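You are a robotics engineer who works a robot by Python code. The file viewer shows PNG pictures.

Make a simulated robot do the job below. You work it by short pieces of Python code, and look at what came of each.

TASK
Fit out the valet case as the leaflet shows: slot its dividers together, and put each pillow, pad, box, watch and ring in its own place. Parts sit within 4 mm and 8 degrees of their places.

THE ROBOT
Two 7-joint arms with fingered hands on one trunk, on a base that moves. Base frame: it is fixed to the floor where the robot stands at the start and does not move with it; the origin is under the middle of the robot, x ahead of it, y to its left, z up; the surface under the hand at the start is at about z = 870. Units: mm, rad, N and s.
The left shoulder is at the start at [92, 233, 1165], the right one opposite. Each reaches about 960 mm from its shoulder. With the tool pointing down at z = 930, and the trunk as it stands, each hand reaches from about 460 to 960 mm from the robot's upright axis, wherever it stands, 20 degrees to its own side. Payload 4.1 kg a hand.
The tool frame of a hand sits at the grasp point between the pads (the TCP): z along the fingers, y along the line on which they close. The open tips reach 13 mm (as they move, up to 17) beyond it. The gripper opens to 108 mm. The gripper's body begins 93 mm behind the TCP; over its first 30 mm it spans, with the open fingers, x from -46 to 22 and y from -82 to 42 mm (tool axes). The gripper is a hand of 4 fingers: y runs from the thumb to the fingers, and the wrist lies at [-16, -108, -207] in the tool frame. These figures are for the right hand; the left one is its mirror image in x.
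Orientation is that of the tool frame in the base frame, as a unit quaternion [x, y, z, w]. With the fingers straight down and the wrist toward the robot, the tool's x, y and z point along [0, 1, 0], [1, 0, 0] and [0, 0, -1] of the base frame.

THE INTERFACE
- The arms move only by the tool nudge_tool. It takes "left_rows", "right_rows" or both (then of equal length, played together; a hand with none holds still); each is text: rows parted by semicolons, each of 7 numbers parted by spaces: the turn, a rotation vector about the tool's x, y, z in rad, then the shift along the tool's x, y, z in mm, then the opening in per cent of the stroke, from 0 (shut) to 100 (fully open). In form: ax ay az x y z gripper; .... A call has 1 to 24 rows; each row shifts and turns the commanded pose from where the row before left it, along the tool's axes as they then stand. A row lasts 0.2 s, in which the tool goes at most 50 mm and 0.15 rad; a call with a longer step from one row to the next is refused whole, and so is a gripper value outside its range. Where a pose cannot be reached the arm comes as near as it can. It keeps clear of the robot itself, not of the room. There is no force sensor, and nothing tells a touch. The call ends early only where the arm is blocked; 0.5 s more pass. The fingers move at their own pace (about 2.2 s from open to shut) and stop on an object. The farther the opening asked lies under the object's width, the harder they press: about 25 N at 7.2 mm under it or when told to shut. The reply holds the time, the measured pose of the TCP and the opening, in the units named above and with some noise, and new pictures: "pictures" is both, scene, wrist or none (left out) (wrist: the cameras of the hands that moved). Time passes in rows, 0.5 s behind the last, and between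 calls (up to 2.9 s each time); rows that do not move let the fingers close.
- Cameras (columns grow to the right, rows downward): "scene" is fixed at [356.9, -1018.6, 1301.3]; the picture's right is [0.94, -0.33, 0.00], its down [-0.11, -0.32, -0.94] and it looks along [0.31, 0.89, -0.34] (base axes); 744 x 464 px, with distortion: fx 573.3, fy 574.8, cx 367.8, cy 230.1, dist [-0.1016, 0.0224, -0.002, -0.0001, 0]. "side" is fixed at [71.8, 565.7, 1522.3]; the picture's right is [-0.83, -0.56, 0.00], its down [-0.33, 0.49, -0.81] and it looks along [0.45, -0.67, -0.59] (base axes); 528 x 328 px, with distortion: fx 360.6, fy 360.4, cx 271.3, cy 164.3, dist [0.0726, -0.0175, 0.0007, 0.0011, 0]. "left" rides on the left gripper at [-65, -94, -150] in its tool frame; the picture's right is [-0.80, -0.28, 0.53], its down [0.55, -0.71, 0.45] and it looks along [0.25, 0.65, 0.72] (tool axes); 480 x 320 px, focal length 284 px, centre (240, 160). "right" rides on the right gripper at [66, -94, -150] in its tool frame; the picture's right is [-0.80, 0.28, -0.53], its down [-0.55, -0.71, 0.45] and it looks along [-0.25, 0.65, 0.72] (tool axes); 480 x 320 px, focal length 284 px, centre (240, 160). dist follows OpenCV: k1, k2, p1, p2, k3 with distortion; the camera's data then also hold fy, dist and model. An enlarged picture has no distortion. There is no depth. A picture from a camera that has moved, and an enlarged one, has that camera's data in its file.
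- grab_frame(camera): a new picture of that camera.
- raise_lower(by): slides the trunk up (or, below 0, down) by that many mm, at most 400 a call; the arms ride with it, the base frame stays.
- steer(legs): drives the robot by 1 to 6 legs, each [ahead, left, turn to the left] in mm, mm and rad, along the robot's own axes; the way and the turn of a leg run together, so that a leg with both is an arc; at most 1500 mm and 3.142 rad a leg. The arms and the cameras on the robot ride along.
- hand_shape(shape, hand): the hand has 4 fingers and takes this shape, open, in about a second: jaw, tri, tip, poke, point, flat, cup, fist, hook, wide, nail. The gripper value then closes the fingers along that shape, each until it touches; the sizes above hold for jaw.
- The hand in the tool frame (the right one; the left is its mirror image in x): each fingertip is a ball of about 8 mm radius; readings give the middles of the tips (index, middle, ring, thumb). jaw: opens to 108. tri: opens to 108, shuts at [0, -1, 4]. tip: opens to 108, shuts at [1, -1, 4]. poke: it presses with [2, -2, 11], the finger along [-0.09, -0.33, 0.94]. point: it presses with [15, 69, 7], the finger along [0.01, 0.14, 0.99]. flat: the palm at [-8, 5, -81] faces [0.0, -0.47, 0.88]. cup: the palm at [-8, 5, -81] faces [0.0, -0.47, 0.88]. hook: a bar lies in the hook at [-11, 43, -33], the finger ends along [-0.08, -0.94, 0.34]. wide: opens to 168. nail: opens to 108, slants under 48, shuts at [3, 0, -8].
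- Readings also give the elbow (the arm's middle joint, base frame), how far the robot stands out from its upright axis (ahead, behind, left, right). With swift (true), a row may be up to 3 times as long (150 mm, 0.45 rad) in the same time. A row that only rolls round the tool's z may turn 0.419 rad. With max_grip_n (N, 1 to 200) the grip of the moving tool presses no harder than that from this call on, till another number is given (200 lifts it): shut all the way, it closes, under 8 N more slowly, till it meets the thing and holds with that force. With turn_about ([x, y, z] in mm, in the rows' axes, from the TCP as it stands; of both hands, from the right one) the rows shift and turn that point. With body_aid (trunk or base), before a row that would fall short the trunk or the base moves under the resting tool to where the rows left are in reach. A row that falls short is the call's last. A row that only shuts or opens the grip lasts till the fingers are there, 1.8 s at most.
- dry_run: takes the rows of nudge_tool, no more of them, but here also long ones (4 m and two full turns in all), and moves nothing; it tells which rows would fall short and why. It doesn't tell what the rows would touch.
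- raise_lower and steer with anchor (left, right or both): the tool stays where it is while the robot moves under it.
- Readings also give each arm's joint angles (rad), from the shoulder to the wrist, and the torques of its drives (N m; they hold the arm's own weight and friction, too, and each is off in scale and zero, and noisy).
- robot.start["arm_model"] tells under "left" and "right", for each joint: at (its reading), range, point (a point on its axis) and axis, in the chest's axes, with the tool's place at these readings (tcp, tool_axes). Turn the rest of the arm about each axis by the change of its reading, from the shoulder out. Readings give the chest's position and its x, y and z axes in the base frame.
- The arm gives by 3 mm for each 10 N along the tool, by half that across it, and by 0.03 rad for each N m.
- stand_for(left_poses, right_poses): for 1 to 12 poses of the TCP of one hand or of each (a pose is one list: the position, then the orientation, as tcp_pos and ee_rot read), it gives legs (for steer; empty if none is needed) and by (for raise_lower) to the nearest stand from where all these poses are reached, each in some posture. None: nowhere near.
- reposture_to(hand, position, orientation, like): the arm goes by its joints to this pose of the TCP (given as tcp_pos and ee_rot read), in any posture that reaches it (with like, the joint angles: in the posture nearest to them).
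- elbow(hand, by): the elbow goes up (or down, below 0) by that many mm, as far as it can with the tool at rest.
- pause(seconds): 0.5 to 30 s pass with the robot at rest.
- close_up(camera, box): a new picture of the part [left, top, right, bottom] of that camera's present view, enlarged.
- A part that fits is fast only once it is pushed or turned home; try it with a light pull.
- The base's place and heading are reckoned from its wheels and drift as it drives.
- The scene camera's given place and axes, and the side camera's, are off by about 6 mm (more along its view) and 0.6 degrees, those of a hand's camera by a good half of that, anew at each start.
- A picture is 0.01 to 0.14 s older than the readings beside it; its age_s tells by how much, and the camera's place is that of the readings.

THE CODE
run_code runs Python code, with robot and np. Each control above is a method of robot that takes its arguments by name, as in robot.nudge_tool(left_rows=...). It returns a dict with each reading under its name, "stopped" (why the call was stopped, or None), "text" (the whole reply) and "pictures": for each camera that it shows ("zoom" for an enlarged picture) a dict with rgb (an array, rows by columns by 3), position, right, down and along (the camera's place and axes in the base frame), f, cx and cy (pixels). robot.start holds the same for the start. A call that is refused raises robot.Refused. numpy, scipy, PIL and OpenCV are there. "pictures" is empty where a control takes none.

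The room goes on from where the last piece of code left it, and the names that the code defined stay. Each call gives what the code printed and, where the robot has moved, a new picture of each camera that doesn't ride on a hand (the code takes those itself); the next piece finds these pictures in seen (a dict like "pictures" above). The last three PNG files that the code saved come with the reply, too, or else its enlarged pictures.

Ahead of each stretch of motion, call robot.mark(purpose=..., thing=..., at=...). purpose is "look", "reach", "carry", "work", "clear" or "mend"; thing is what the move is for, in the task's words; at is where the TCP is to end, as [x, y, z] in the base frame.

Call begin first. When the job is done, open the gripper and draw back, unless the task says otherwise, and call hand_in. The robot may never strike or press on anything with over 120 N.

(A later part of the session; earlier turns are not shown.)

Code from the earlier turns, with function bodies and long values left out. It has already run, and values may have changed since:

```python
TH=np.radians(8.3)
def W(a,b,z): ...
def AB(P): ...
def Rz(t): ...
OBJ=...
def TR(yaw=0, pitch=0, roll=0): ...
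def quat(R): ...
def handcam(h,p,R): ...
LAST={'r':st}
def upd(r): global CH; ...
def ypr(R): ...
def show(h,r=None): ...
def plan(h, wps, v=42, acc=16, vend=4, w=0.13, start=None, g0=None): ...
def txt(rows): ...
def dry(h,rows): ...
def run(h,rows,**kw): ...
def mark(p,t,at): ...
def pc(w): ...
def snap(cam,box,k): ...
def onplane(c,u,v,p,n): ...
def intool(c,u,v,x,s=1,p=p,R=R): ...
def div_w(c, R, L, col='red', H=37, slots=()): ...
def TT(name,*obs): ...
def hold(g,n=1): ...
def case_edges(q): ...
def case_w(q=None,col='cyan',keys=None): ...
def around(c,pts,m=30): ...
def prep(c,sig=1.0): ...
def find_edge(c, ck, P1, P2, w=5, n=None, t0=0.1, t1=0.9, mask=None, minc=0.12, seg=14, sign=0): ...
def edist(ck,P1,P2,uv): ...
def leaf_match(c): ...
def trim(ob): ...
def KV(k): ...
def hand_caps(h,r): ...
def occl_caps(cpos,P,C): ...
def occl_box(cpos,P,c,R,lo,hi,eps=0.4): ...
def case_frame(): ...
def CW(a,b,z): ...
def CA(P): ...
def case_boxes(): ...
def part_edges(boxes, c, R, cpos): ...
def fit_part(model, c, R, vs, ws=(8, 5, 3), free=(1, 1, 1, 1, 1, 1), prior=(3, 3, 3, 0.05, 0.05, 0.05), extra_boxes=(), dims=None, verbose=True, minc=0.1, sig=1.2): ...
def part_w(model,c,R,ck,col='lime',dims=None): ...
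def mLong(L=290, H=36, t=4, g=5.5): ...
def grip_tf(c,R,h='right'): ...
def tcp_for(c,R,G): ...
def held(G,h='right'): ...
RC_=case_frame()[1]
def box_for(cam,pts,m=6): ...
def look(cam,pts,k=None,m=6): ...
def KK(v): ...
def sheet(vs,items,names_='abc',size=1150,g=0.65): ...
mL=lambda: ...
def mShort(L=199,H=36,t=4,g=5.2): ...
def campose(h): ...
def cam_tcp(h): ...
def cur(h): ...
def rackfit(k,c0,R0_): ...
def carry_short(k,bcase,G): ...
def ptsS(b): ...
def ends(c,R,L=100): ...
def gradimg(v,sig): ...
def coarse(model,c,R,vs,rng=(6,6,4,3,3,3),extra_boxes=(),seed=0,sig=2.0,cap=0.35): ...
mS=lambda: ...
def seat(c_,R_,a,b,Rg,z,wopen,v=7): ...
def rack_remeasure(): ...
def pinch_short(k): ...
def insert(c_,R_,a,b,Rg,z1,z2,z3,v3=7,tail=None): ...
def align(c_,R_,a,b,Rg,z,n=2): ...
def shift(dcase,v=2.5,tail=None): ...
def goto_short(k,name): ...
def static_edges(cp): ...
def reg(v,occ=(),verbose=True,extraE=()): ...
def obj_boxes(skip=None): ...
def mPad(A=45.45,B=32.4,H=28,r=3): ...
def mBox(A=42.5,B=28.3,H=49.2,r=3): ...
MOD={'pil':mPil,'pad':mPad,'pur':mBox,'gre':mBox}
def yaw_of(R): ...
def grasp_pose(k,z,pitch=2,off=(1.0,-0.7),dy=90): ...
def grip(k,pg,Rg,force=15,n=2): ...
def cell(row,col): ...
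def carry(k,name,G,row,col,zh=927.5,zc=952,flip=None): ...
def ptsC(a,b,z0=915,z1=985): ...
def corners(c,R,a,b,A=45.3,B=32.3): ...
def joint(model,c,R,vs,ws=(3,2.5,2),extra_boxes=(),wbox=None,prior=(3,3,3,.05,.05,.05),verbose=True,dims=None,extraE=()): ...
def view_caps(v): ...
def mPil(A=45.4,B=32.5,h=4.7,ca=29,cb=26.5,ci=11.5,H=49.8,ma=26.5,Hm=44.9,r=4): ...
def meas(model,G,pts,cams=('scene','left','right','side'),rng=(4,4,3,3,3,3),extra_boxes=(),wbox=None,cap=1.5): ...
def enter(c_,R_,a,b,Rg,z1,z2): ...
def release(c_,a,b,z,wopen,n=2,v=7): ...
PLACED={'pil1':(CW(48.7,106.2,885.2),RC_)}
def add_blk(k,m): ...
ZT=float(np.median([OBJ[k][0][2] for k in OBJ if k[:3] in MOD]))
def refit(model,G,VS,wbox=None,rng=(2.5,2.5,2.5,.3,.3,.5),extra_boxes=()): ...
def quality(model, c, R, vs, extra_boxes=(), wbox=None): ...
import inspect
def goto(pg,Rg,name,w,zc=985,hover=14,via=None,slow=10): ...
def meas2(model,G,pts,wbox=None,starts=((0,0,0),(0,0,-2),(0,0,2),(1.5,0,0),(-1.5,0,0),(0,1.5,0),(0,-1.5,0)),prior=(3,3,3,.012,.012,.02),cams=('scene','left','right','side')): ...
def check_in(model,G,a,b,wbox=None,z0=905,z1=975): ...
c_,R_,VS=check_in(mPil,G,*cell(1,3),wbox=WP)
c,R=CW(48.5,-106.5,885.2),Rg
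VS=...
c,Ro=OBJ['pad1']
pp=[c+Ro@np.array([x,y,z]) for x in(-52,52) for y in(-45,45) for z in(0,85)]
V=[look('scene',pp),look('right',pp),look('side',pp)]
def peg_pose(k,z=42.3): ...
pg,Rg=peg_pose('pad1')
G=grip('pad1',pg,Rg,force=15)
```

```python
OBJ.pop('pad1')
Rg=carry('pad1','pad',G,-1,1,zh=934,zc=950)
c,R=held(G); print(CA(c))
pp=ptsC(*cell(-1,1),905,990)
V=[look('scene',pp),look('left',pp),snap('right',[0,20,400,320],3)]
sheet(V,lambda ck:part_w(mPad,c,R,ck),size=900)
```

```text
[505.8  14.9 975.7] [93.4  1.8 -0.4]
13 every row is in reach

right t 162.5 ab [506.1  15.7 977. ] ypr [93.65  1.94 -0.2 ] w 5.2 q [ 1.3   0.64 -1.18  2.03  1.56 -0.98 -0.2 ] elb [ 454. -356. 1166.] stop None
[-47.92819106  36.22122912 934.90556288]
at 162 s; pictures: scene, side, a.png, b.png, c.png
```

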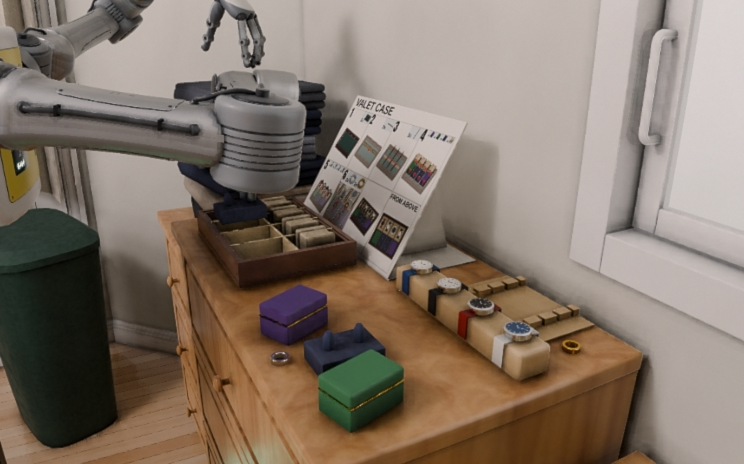

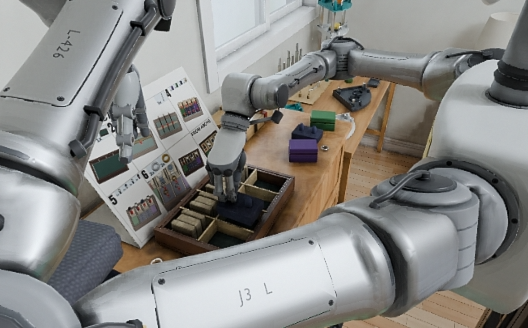

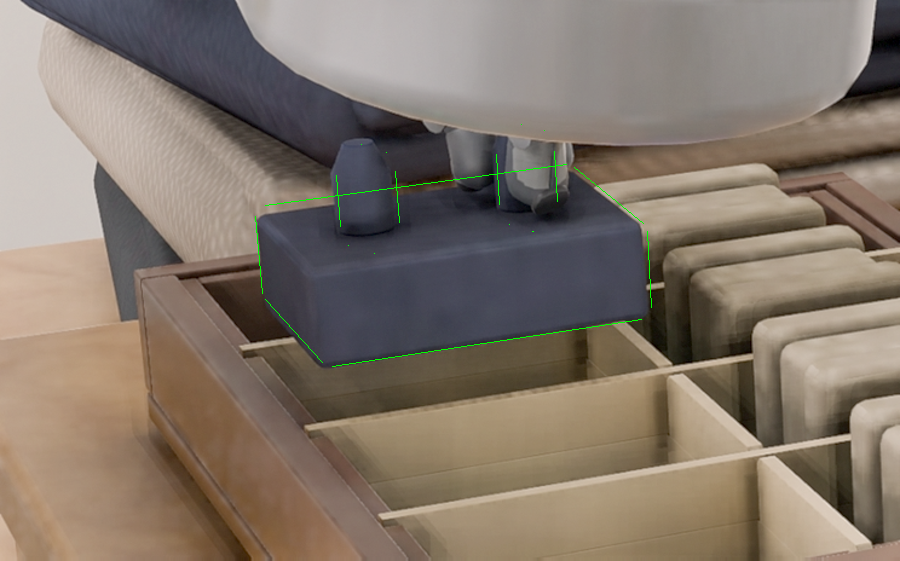

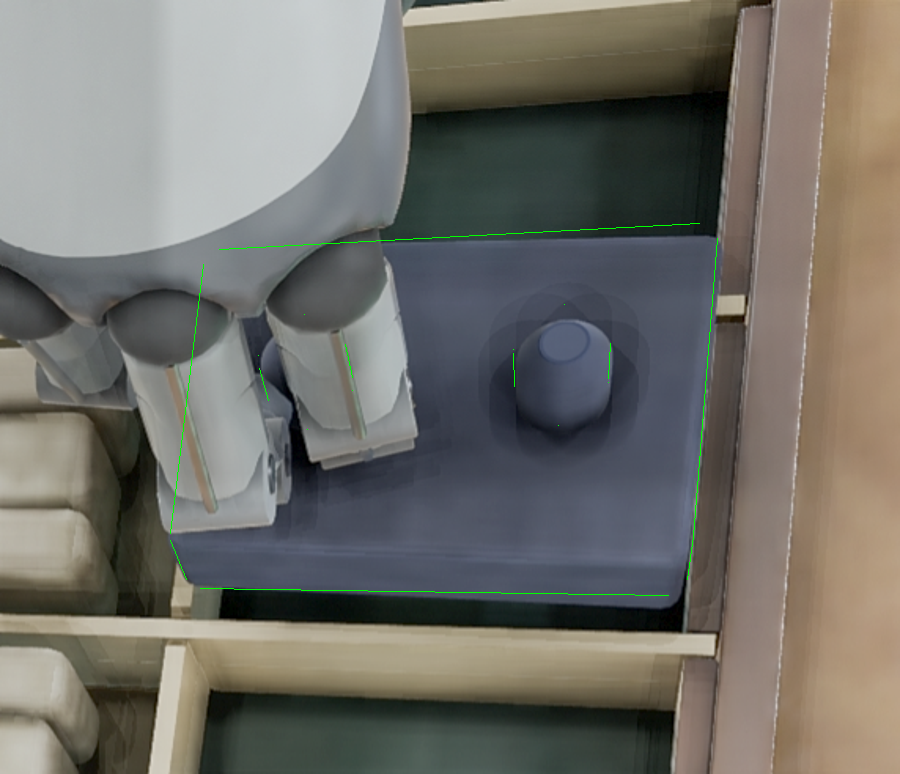

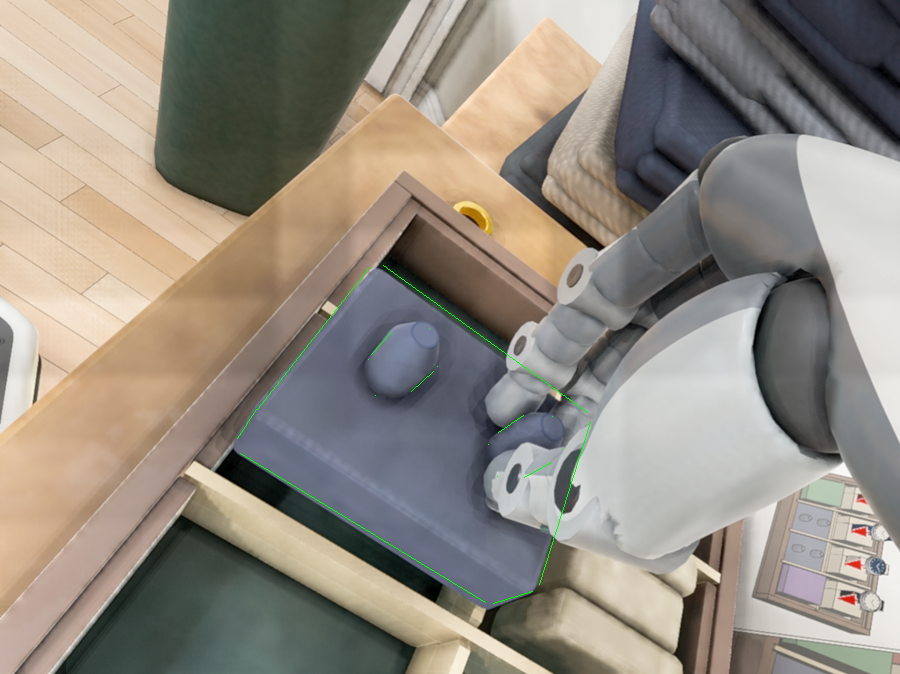

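```python
c_,R_,VS=meas(mPad,G,ptsC(*cell(-1,1),905,990),rng=(3,3,3,3,3,4))
print(quality(mPad,c_,R_,VS)); print(LAST['r']['right_fingertips'])
sheet(VS[:3],lambda ck:part_w(mPad,c_,R_,ck))
```

```text
pred [-47.93  36.22 934.91] [0.07 0.18 0.29]
coarse [-0.37 -0.84 -1.21 -2.42 -0.84 -1.75] score 0.65 (start 0.33)
joint [-48.42  35.41 933.79] [-2.4  -0.64 -1.37] {'scene': (36, 0.38), 'left': (35, 0.41), 'right': (44, 0.53), 'side': (30, 0.7)} {'left': (268, [0.1, -1.1, 0.1]), 'right': (112, [0.1, -0.5, -0.6])} {}
(1.3200645735927414, {'scene': 1.38, 'left': 1.43, 'right': 1.38, 'side': 1.09})
[[10.1, 9.3, 3.4], [-10.6, 8.6, 5.0], [-26.3, -4.2, -71.1], [0.5, -11.8, 3.3]]
at 162 s; pictures: a.png, b.png, c.png
```

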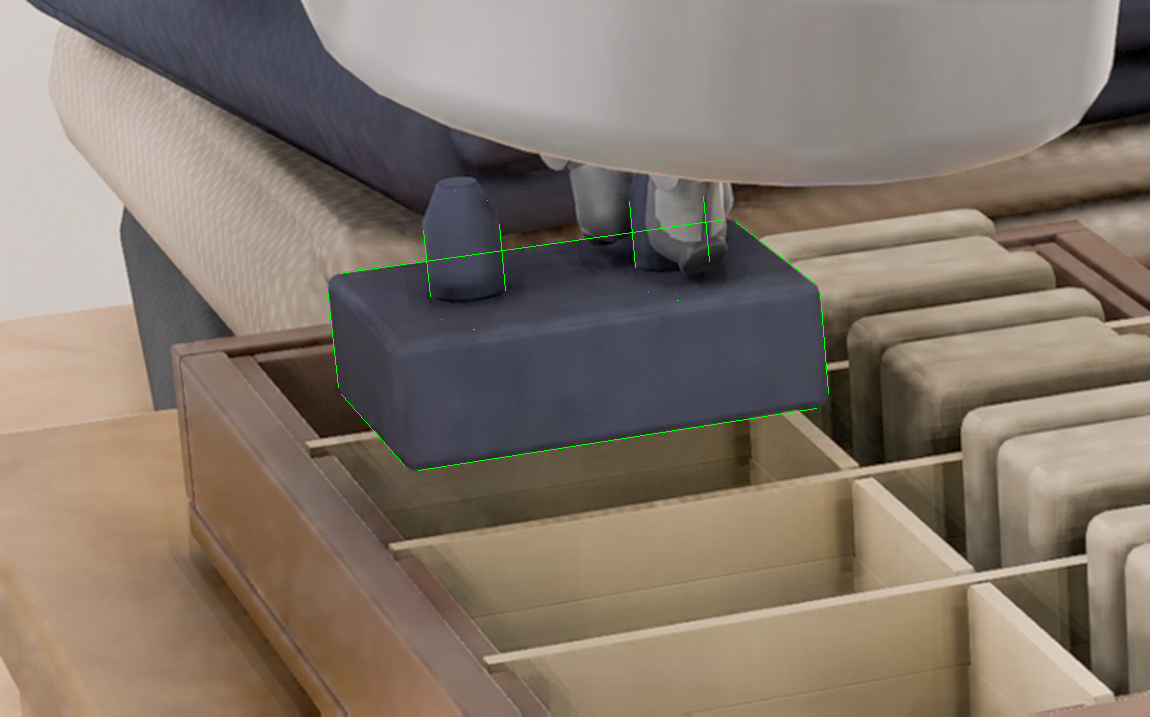

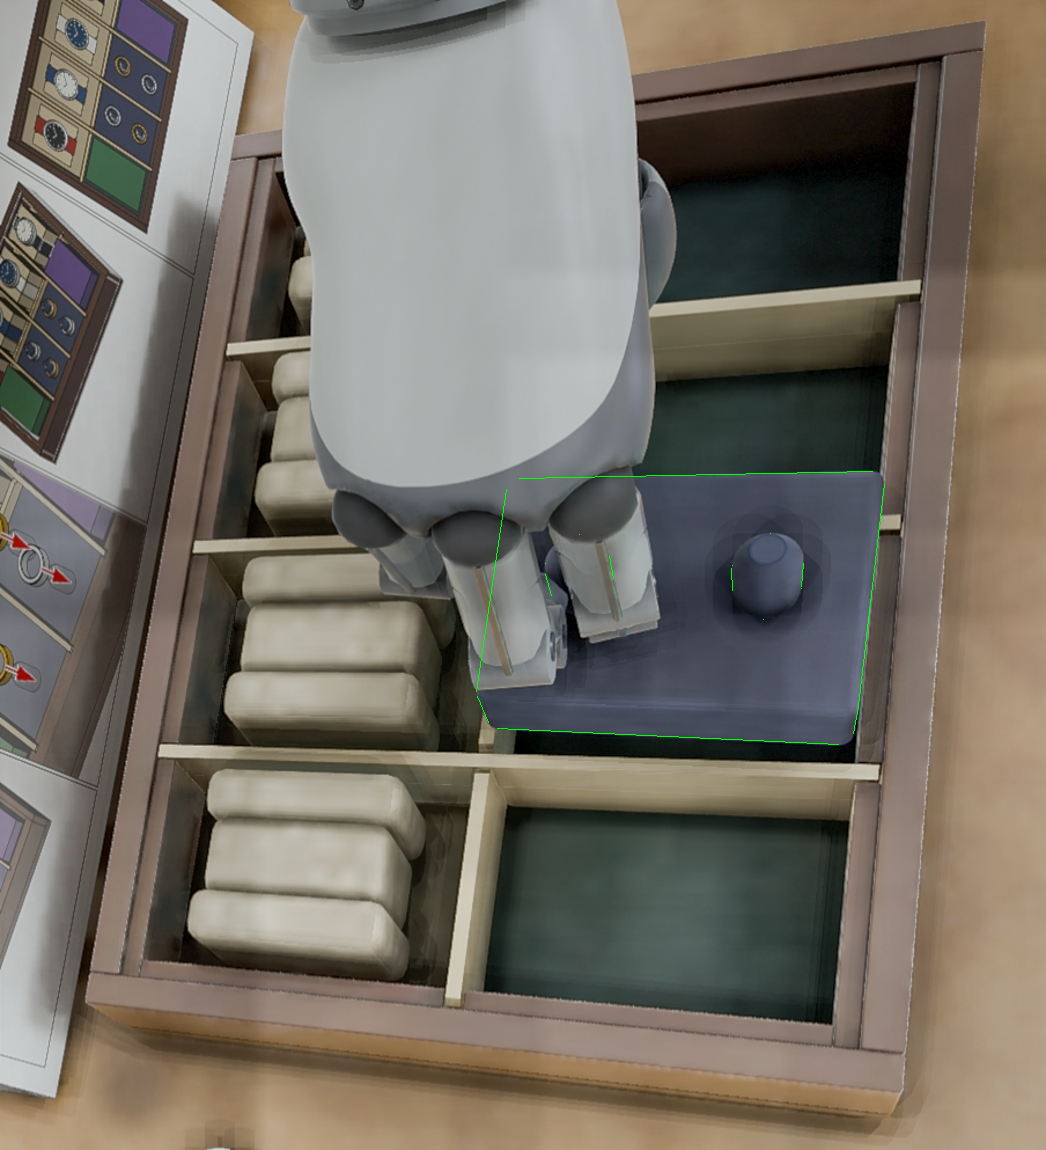

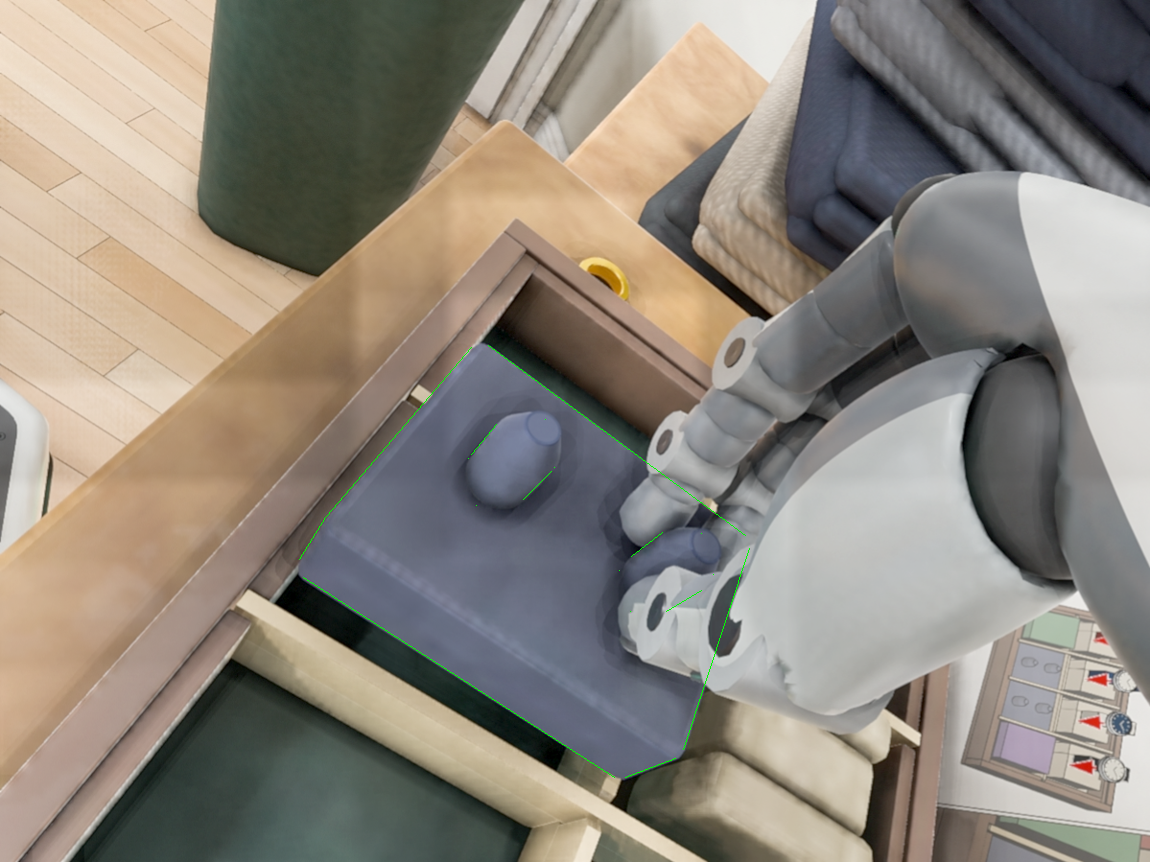

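```python
G=align(c_,R_,-48.5,35.5,Rg,923.2,n=2)
c_,R_,VS=meas(mPad,G,ptsC(*cell(-1,1),905,990),rng=(2,2,2,2,2,2))
print(quality(mPad,c_,R_,VS)); print(LAST['r']['right_fingertips'])
sheet(VS[:3],lambda ck:part_w(mPad,c_,R_,ck),size=1000)
```

```text
right t 163.7 ab [505.9  14.  965.2] ypr [94.79  3.85  0.37] w 5.2 q [ 1.26  0.64 -1.18  2.01  1.59 -0.96 -0.26] elb [ 448. -360. 1155.] stop None
pred [-49.61  34.95 922.67] [-0.42  0.05 -0.24]
coarse [ 1.23  0.62  0.05 -0.05 -0.06  0.11] score 0.64 (start 0.37)
joint [-48.33  35.8  922.78] [-0.23 -0.12 -0.17] {'scene': (35, 0.33), 'left': (34, 0.33), 'right': (44, 0.44), 'side': (27, 0.35)} {'left': (262, [0.1, -0.6, 0.4]), 'right': (96, [1.4, 0.0, 0.4])} {}
(1.2512198500668628, {'scene': 0.84, 'left': 1.41, 'right': 1.5, 'side': 1.27})
[[10.1, 9.3, 3.4], [-10.6, 8.6, 5.0], [-26.3, -4.2, -71.1], [0.5, -11.8, 3.3]]
at 164 s; pictures: scene, side, a.png, b.png, c.png
```

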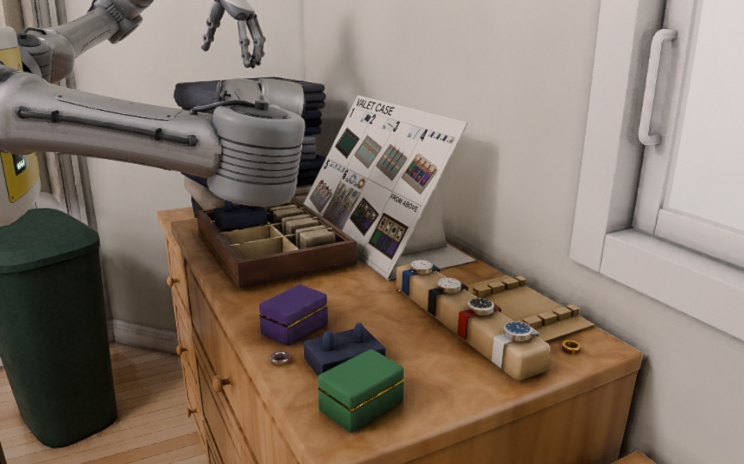

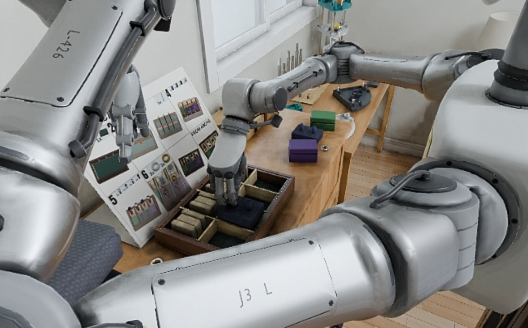

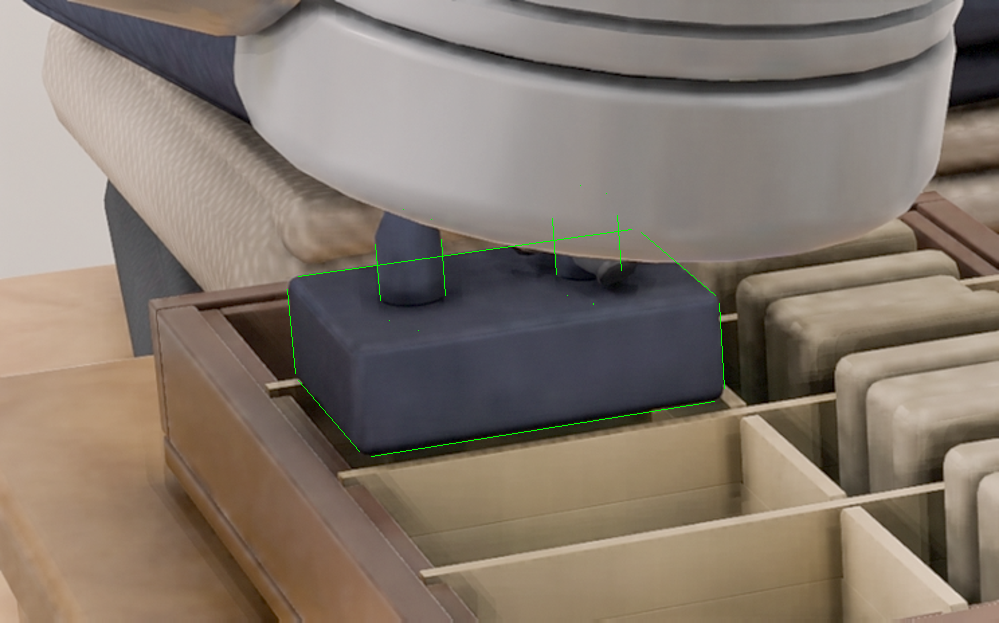

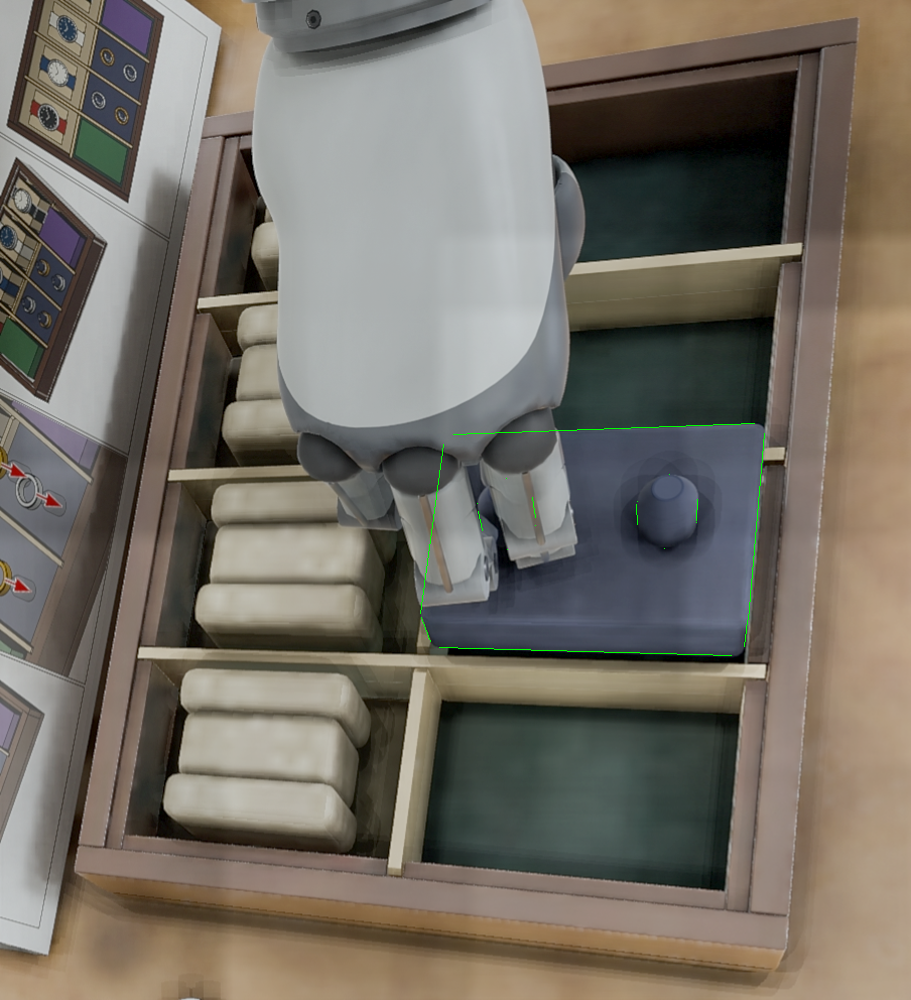

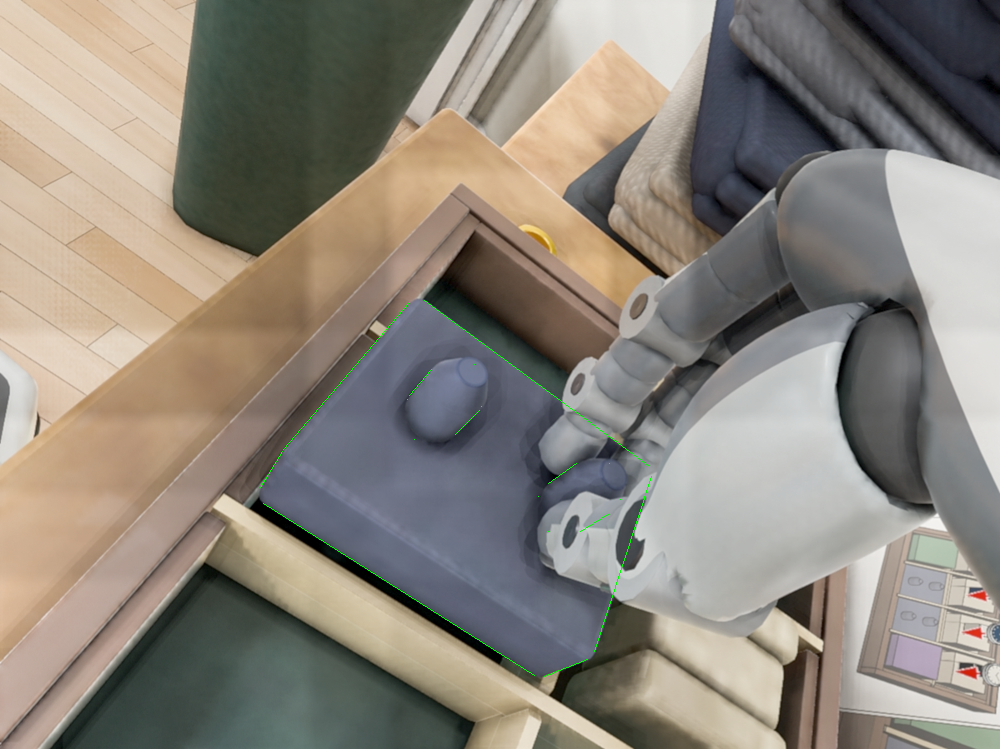

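```python
G=grip_tf(c_,R_)
shift([[-0.1,-0.2,-9.5]],v=3)
c_,R_,VS=check_in(mPad,G,*cell(-1,1))
```

```text
right t 165.0 ab [505.8  13.9 954.1] ypr [94.79  4.06  0.23] w 5.1 q [ 1.25  0.64 -1.18  2.01  1.57 -0.95 -0.27] elb [ 446. -362. 1151.] stop None
pred [-47.99  36.37 912.99]
joint [-48.73  35.92 912.92] [-0.03  0.44  0.29] {'scene': (13, 0.3), 'left': (11, 0.27), 'right': (18, 0.4), 'side': (11, 1.48)} {'left': (262, [0.2, -0.8, 0.2]), 'right': (104, [0.0, 1.2, 0.0])} {}
(0.8485929851493804, {'scene': 0.85, 'left': 0.83, 'right': 0.82, 'side': 0.9})
at 165 s; pictures: scene, side, a.png, b.png, c.png
```

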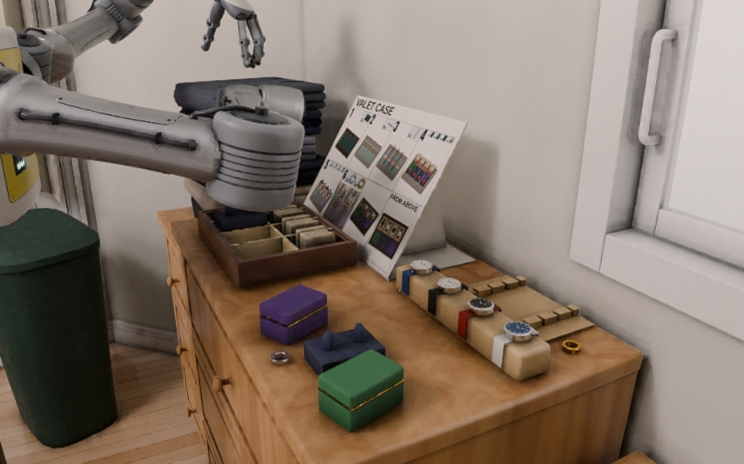

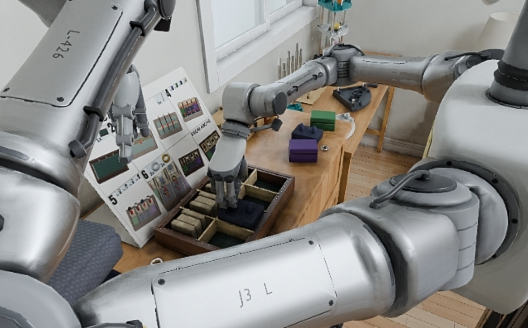

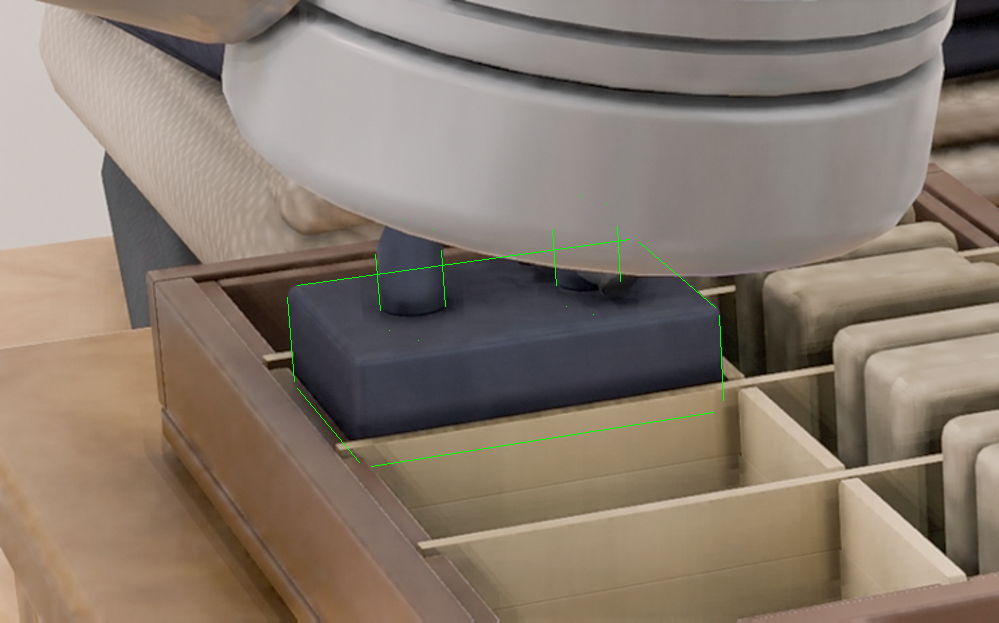

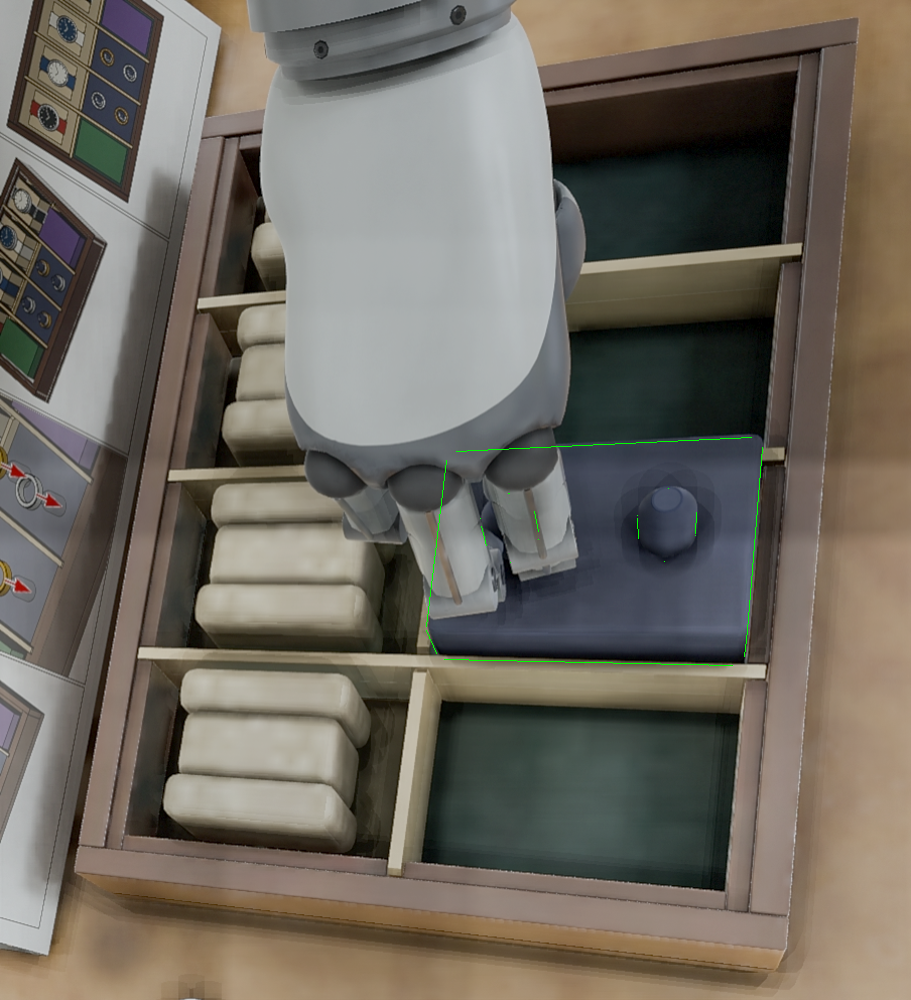

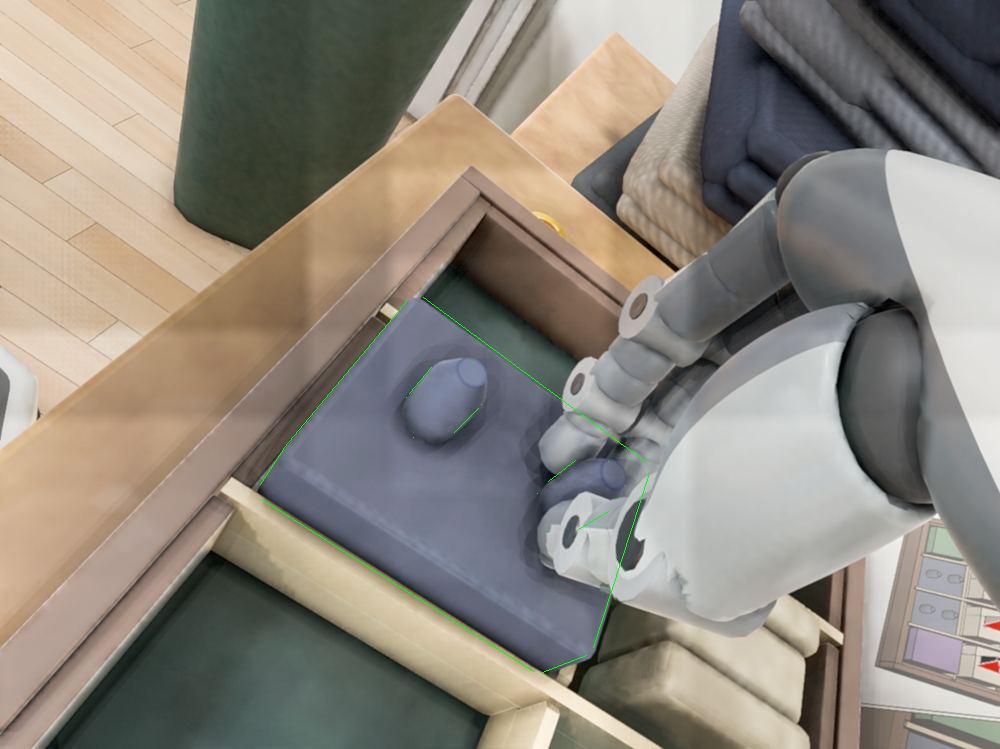

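```python
release(c_,-48.5,35.6,885.4,26,n=2,v=7)
print(LAST['r']['right_fingertips'])
c,R=CW(-48.5,35.5,885.2),Rg
VS=[look('left',ptsC(-48.5,35.5,905,975)),look('side',ptsC(-48.5,35.5,905,975)),snap('right',[0,20,400,320],3)]
sheet(VS,lambda ck:part_w(mPad,c,R,ck),size=800)
```

```text
right t 167.8 ab [506.9  13.7 928.3] ypr [94.79  4.06  0.23] w 26.8 q [ 1.21  0.62 -1.21  1.99  1.53 -0.93 -0.3 ] elb [ 442. -358. 1135.] stop None
[[8.0, 21.1, 4.0], [-9.0, 21.0, 3.6], [-26.6, -7.9, -60.2], [-1.4, -21.3, 2.8]]
at 168 s; pictures: scene, side, a.png, b.png, c.png
```

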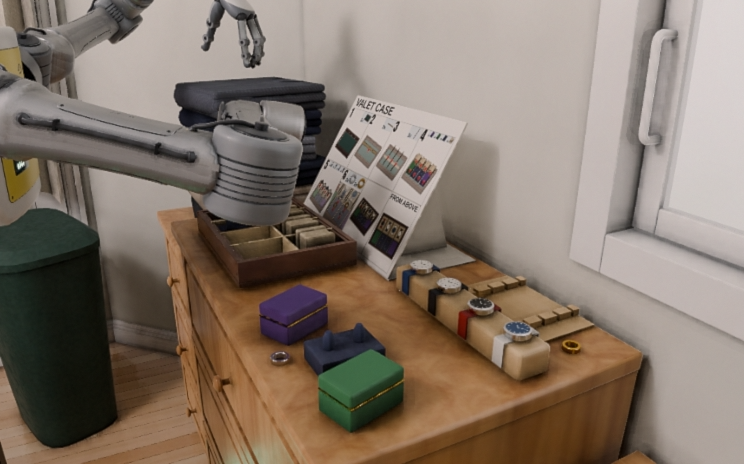

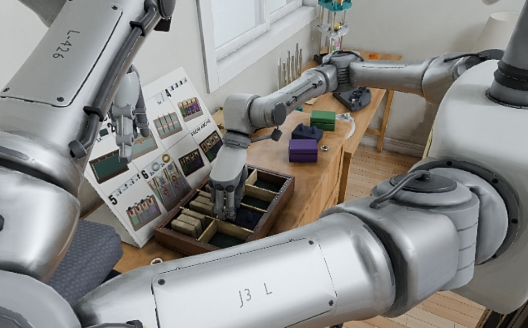

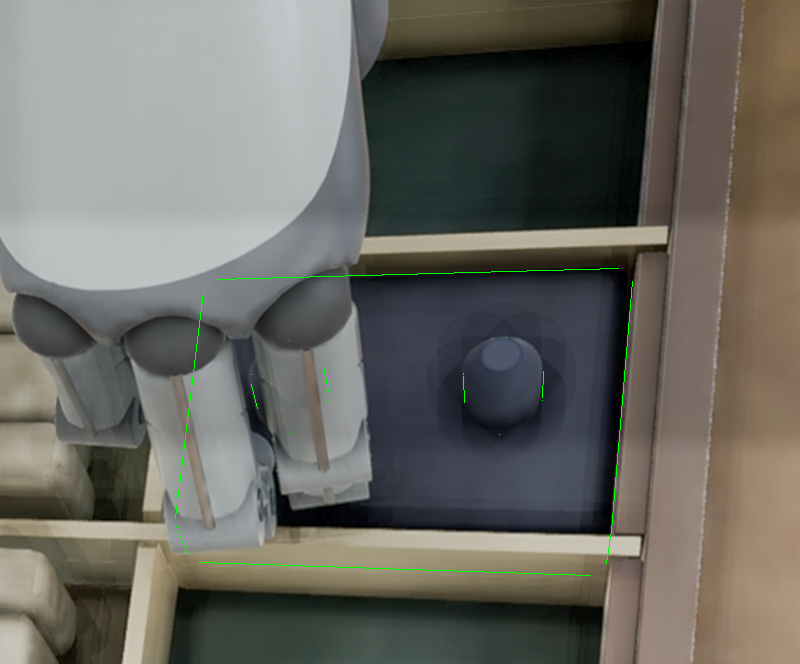

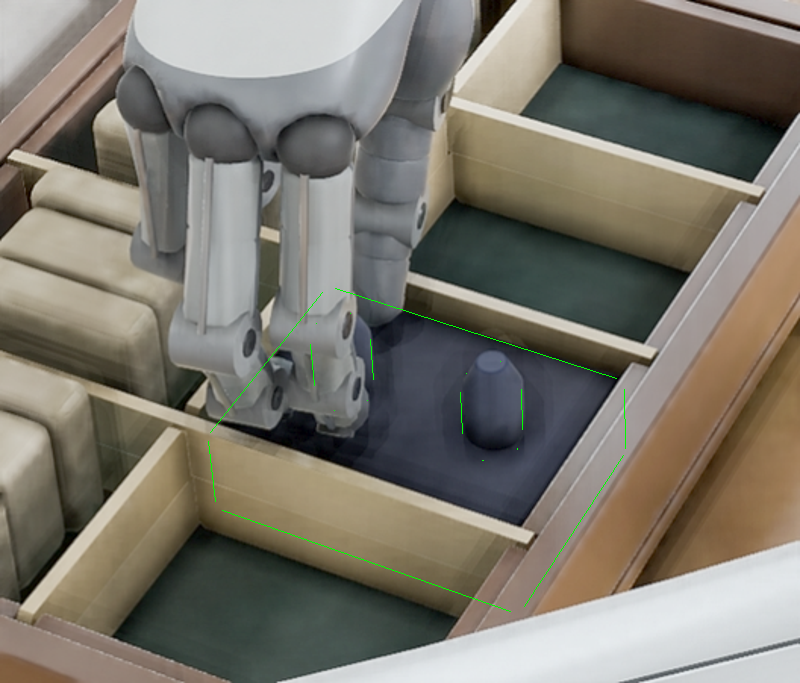

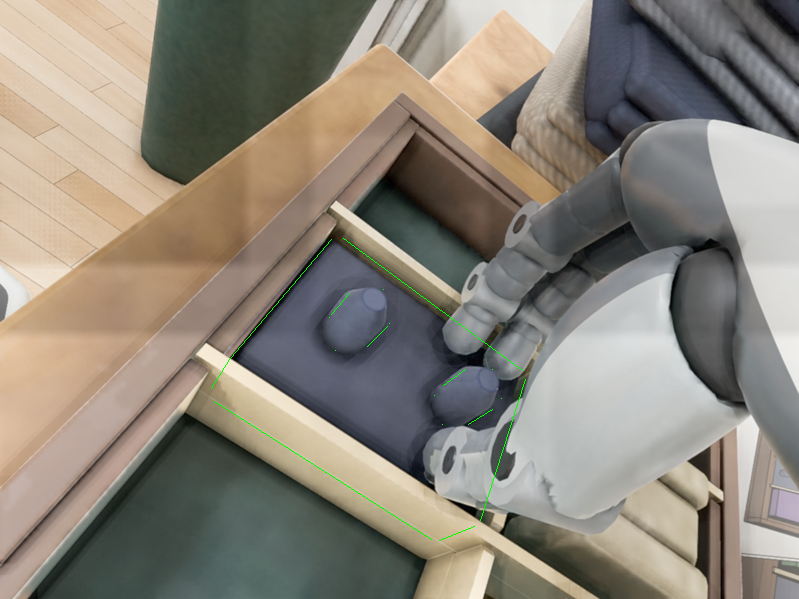

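```python
PLACED['pad1']=(CW(-48.5,35.5,885.2),RC_.copy()); add_blk('pad1',mPad)
pg,Rg=peg_pose('pad2'); print(AB(pg),ypr(Rg))
ok=goto(pg,Rg,'pad',28,zc=975,hover=16)
c,Ro=OBJ['pad2']; pp=[c+Ro@np.array([x,y,z]) for x in(-52,52) for y in(-45,45) for z in(0,85)]
V=[look('scene',pp),look('right',pp),look('side',pp)]
sheet(V,lambda ck:part_w(mPad,c,Ro,ck),size=800)
```

```text
[ 511.52872669 -450.78412618  914.42659135] [ 8.99017070e+01  2.00000000e+00 -1.56436707e-16]
18 every row is in reach

right t 172.4 ab [ 510.7 -453.   930.3] ypr [ 8.996e+01  2.410e+00 -6.000e-02] w 27.6 q [ 0.91  1.32 -0.91  1.65  2.17 -1.3  -1.33] elb [ 272. -573. 1194.] stop None
err [-0.5 -1.4 -0.1]
at 172 s; pictures: scene, side, a.png, b.png, c.png
```

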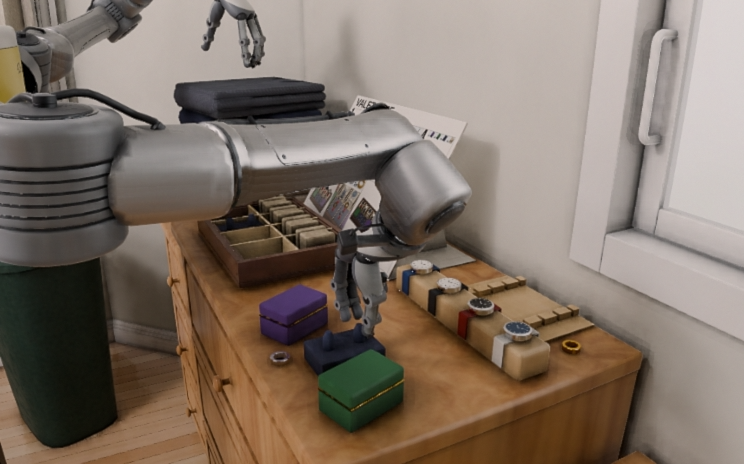

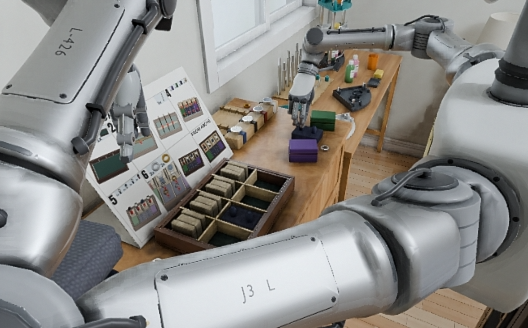

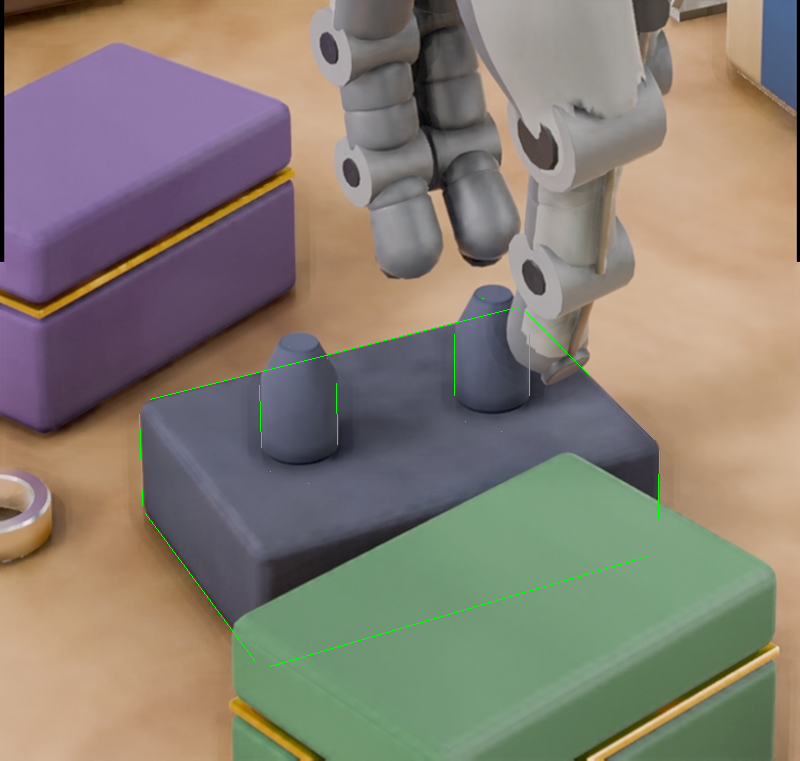

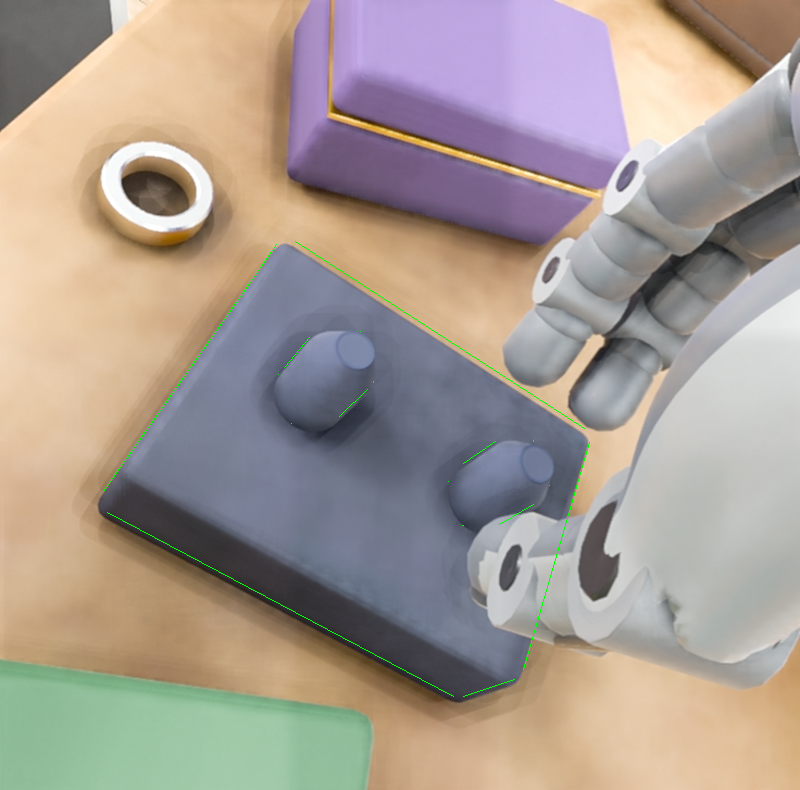

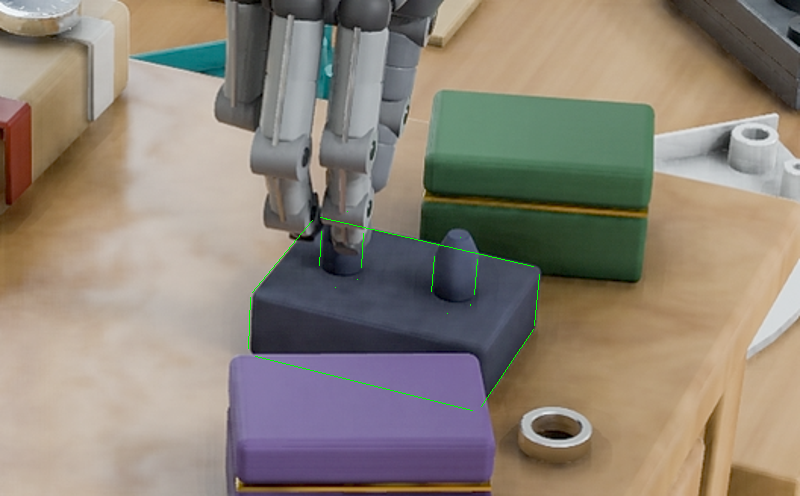

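```python
rp=[OBJ['ringS1'][0]+np.array([x,y,z]) for x in(-22,22) for y in(-22,22) for z in(-5,15)]
VRING1=[look('scene',rp),look('right',rp,k=6),look('side',rp)]
pg=pg+W(0,1.3,0)-W(0,0,0)
G=grip('pad2',pg,Rg,force=15)
```

```text
right t 174.9 ab [ 511.5 -450.4  914. ] ypr [89.96  2.08  0.19] w 8.0 q [ 0.89  1.3  -0.92  1.64  2.15 -1.28 -1.33] elb [ 276. -568. 1189.] stop None
[[9.3, 10.5, 5.1], [-9.4, 10.0, 3.7], [-27.1, -7.6, -62.7], [0.4, -11.6, 2.8]]
coarse [-1.19  1.44  0.98 -1.45  0.77 -1.78] score 0.99 (start 0.81)
fit n=40 med=0.31 in=1.00 case [ -49.14 -427.08  872.32] ab [ 489.  -447.4  872.3] rot(deg xyz vs case) [-0.91  0.18 -1.75] {} sd [0.156 0.32  0.196 0.008 0.005 0.006]
G [22.8  1.1 42.1]
at 175 s; pictures: scene, side, a.png, b.png, c.png
```

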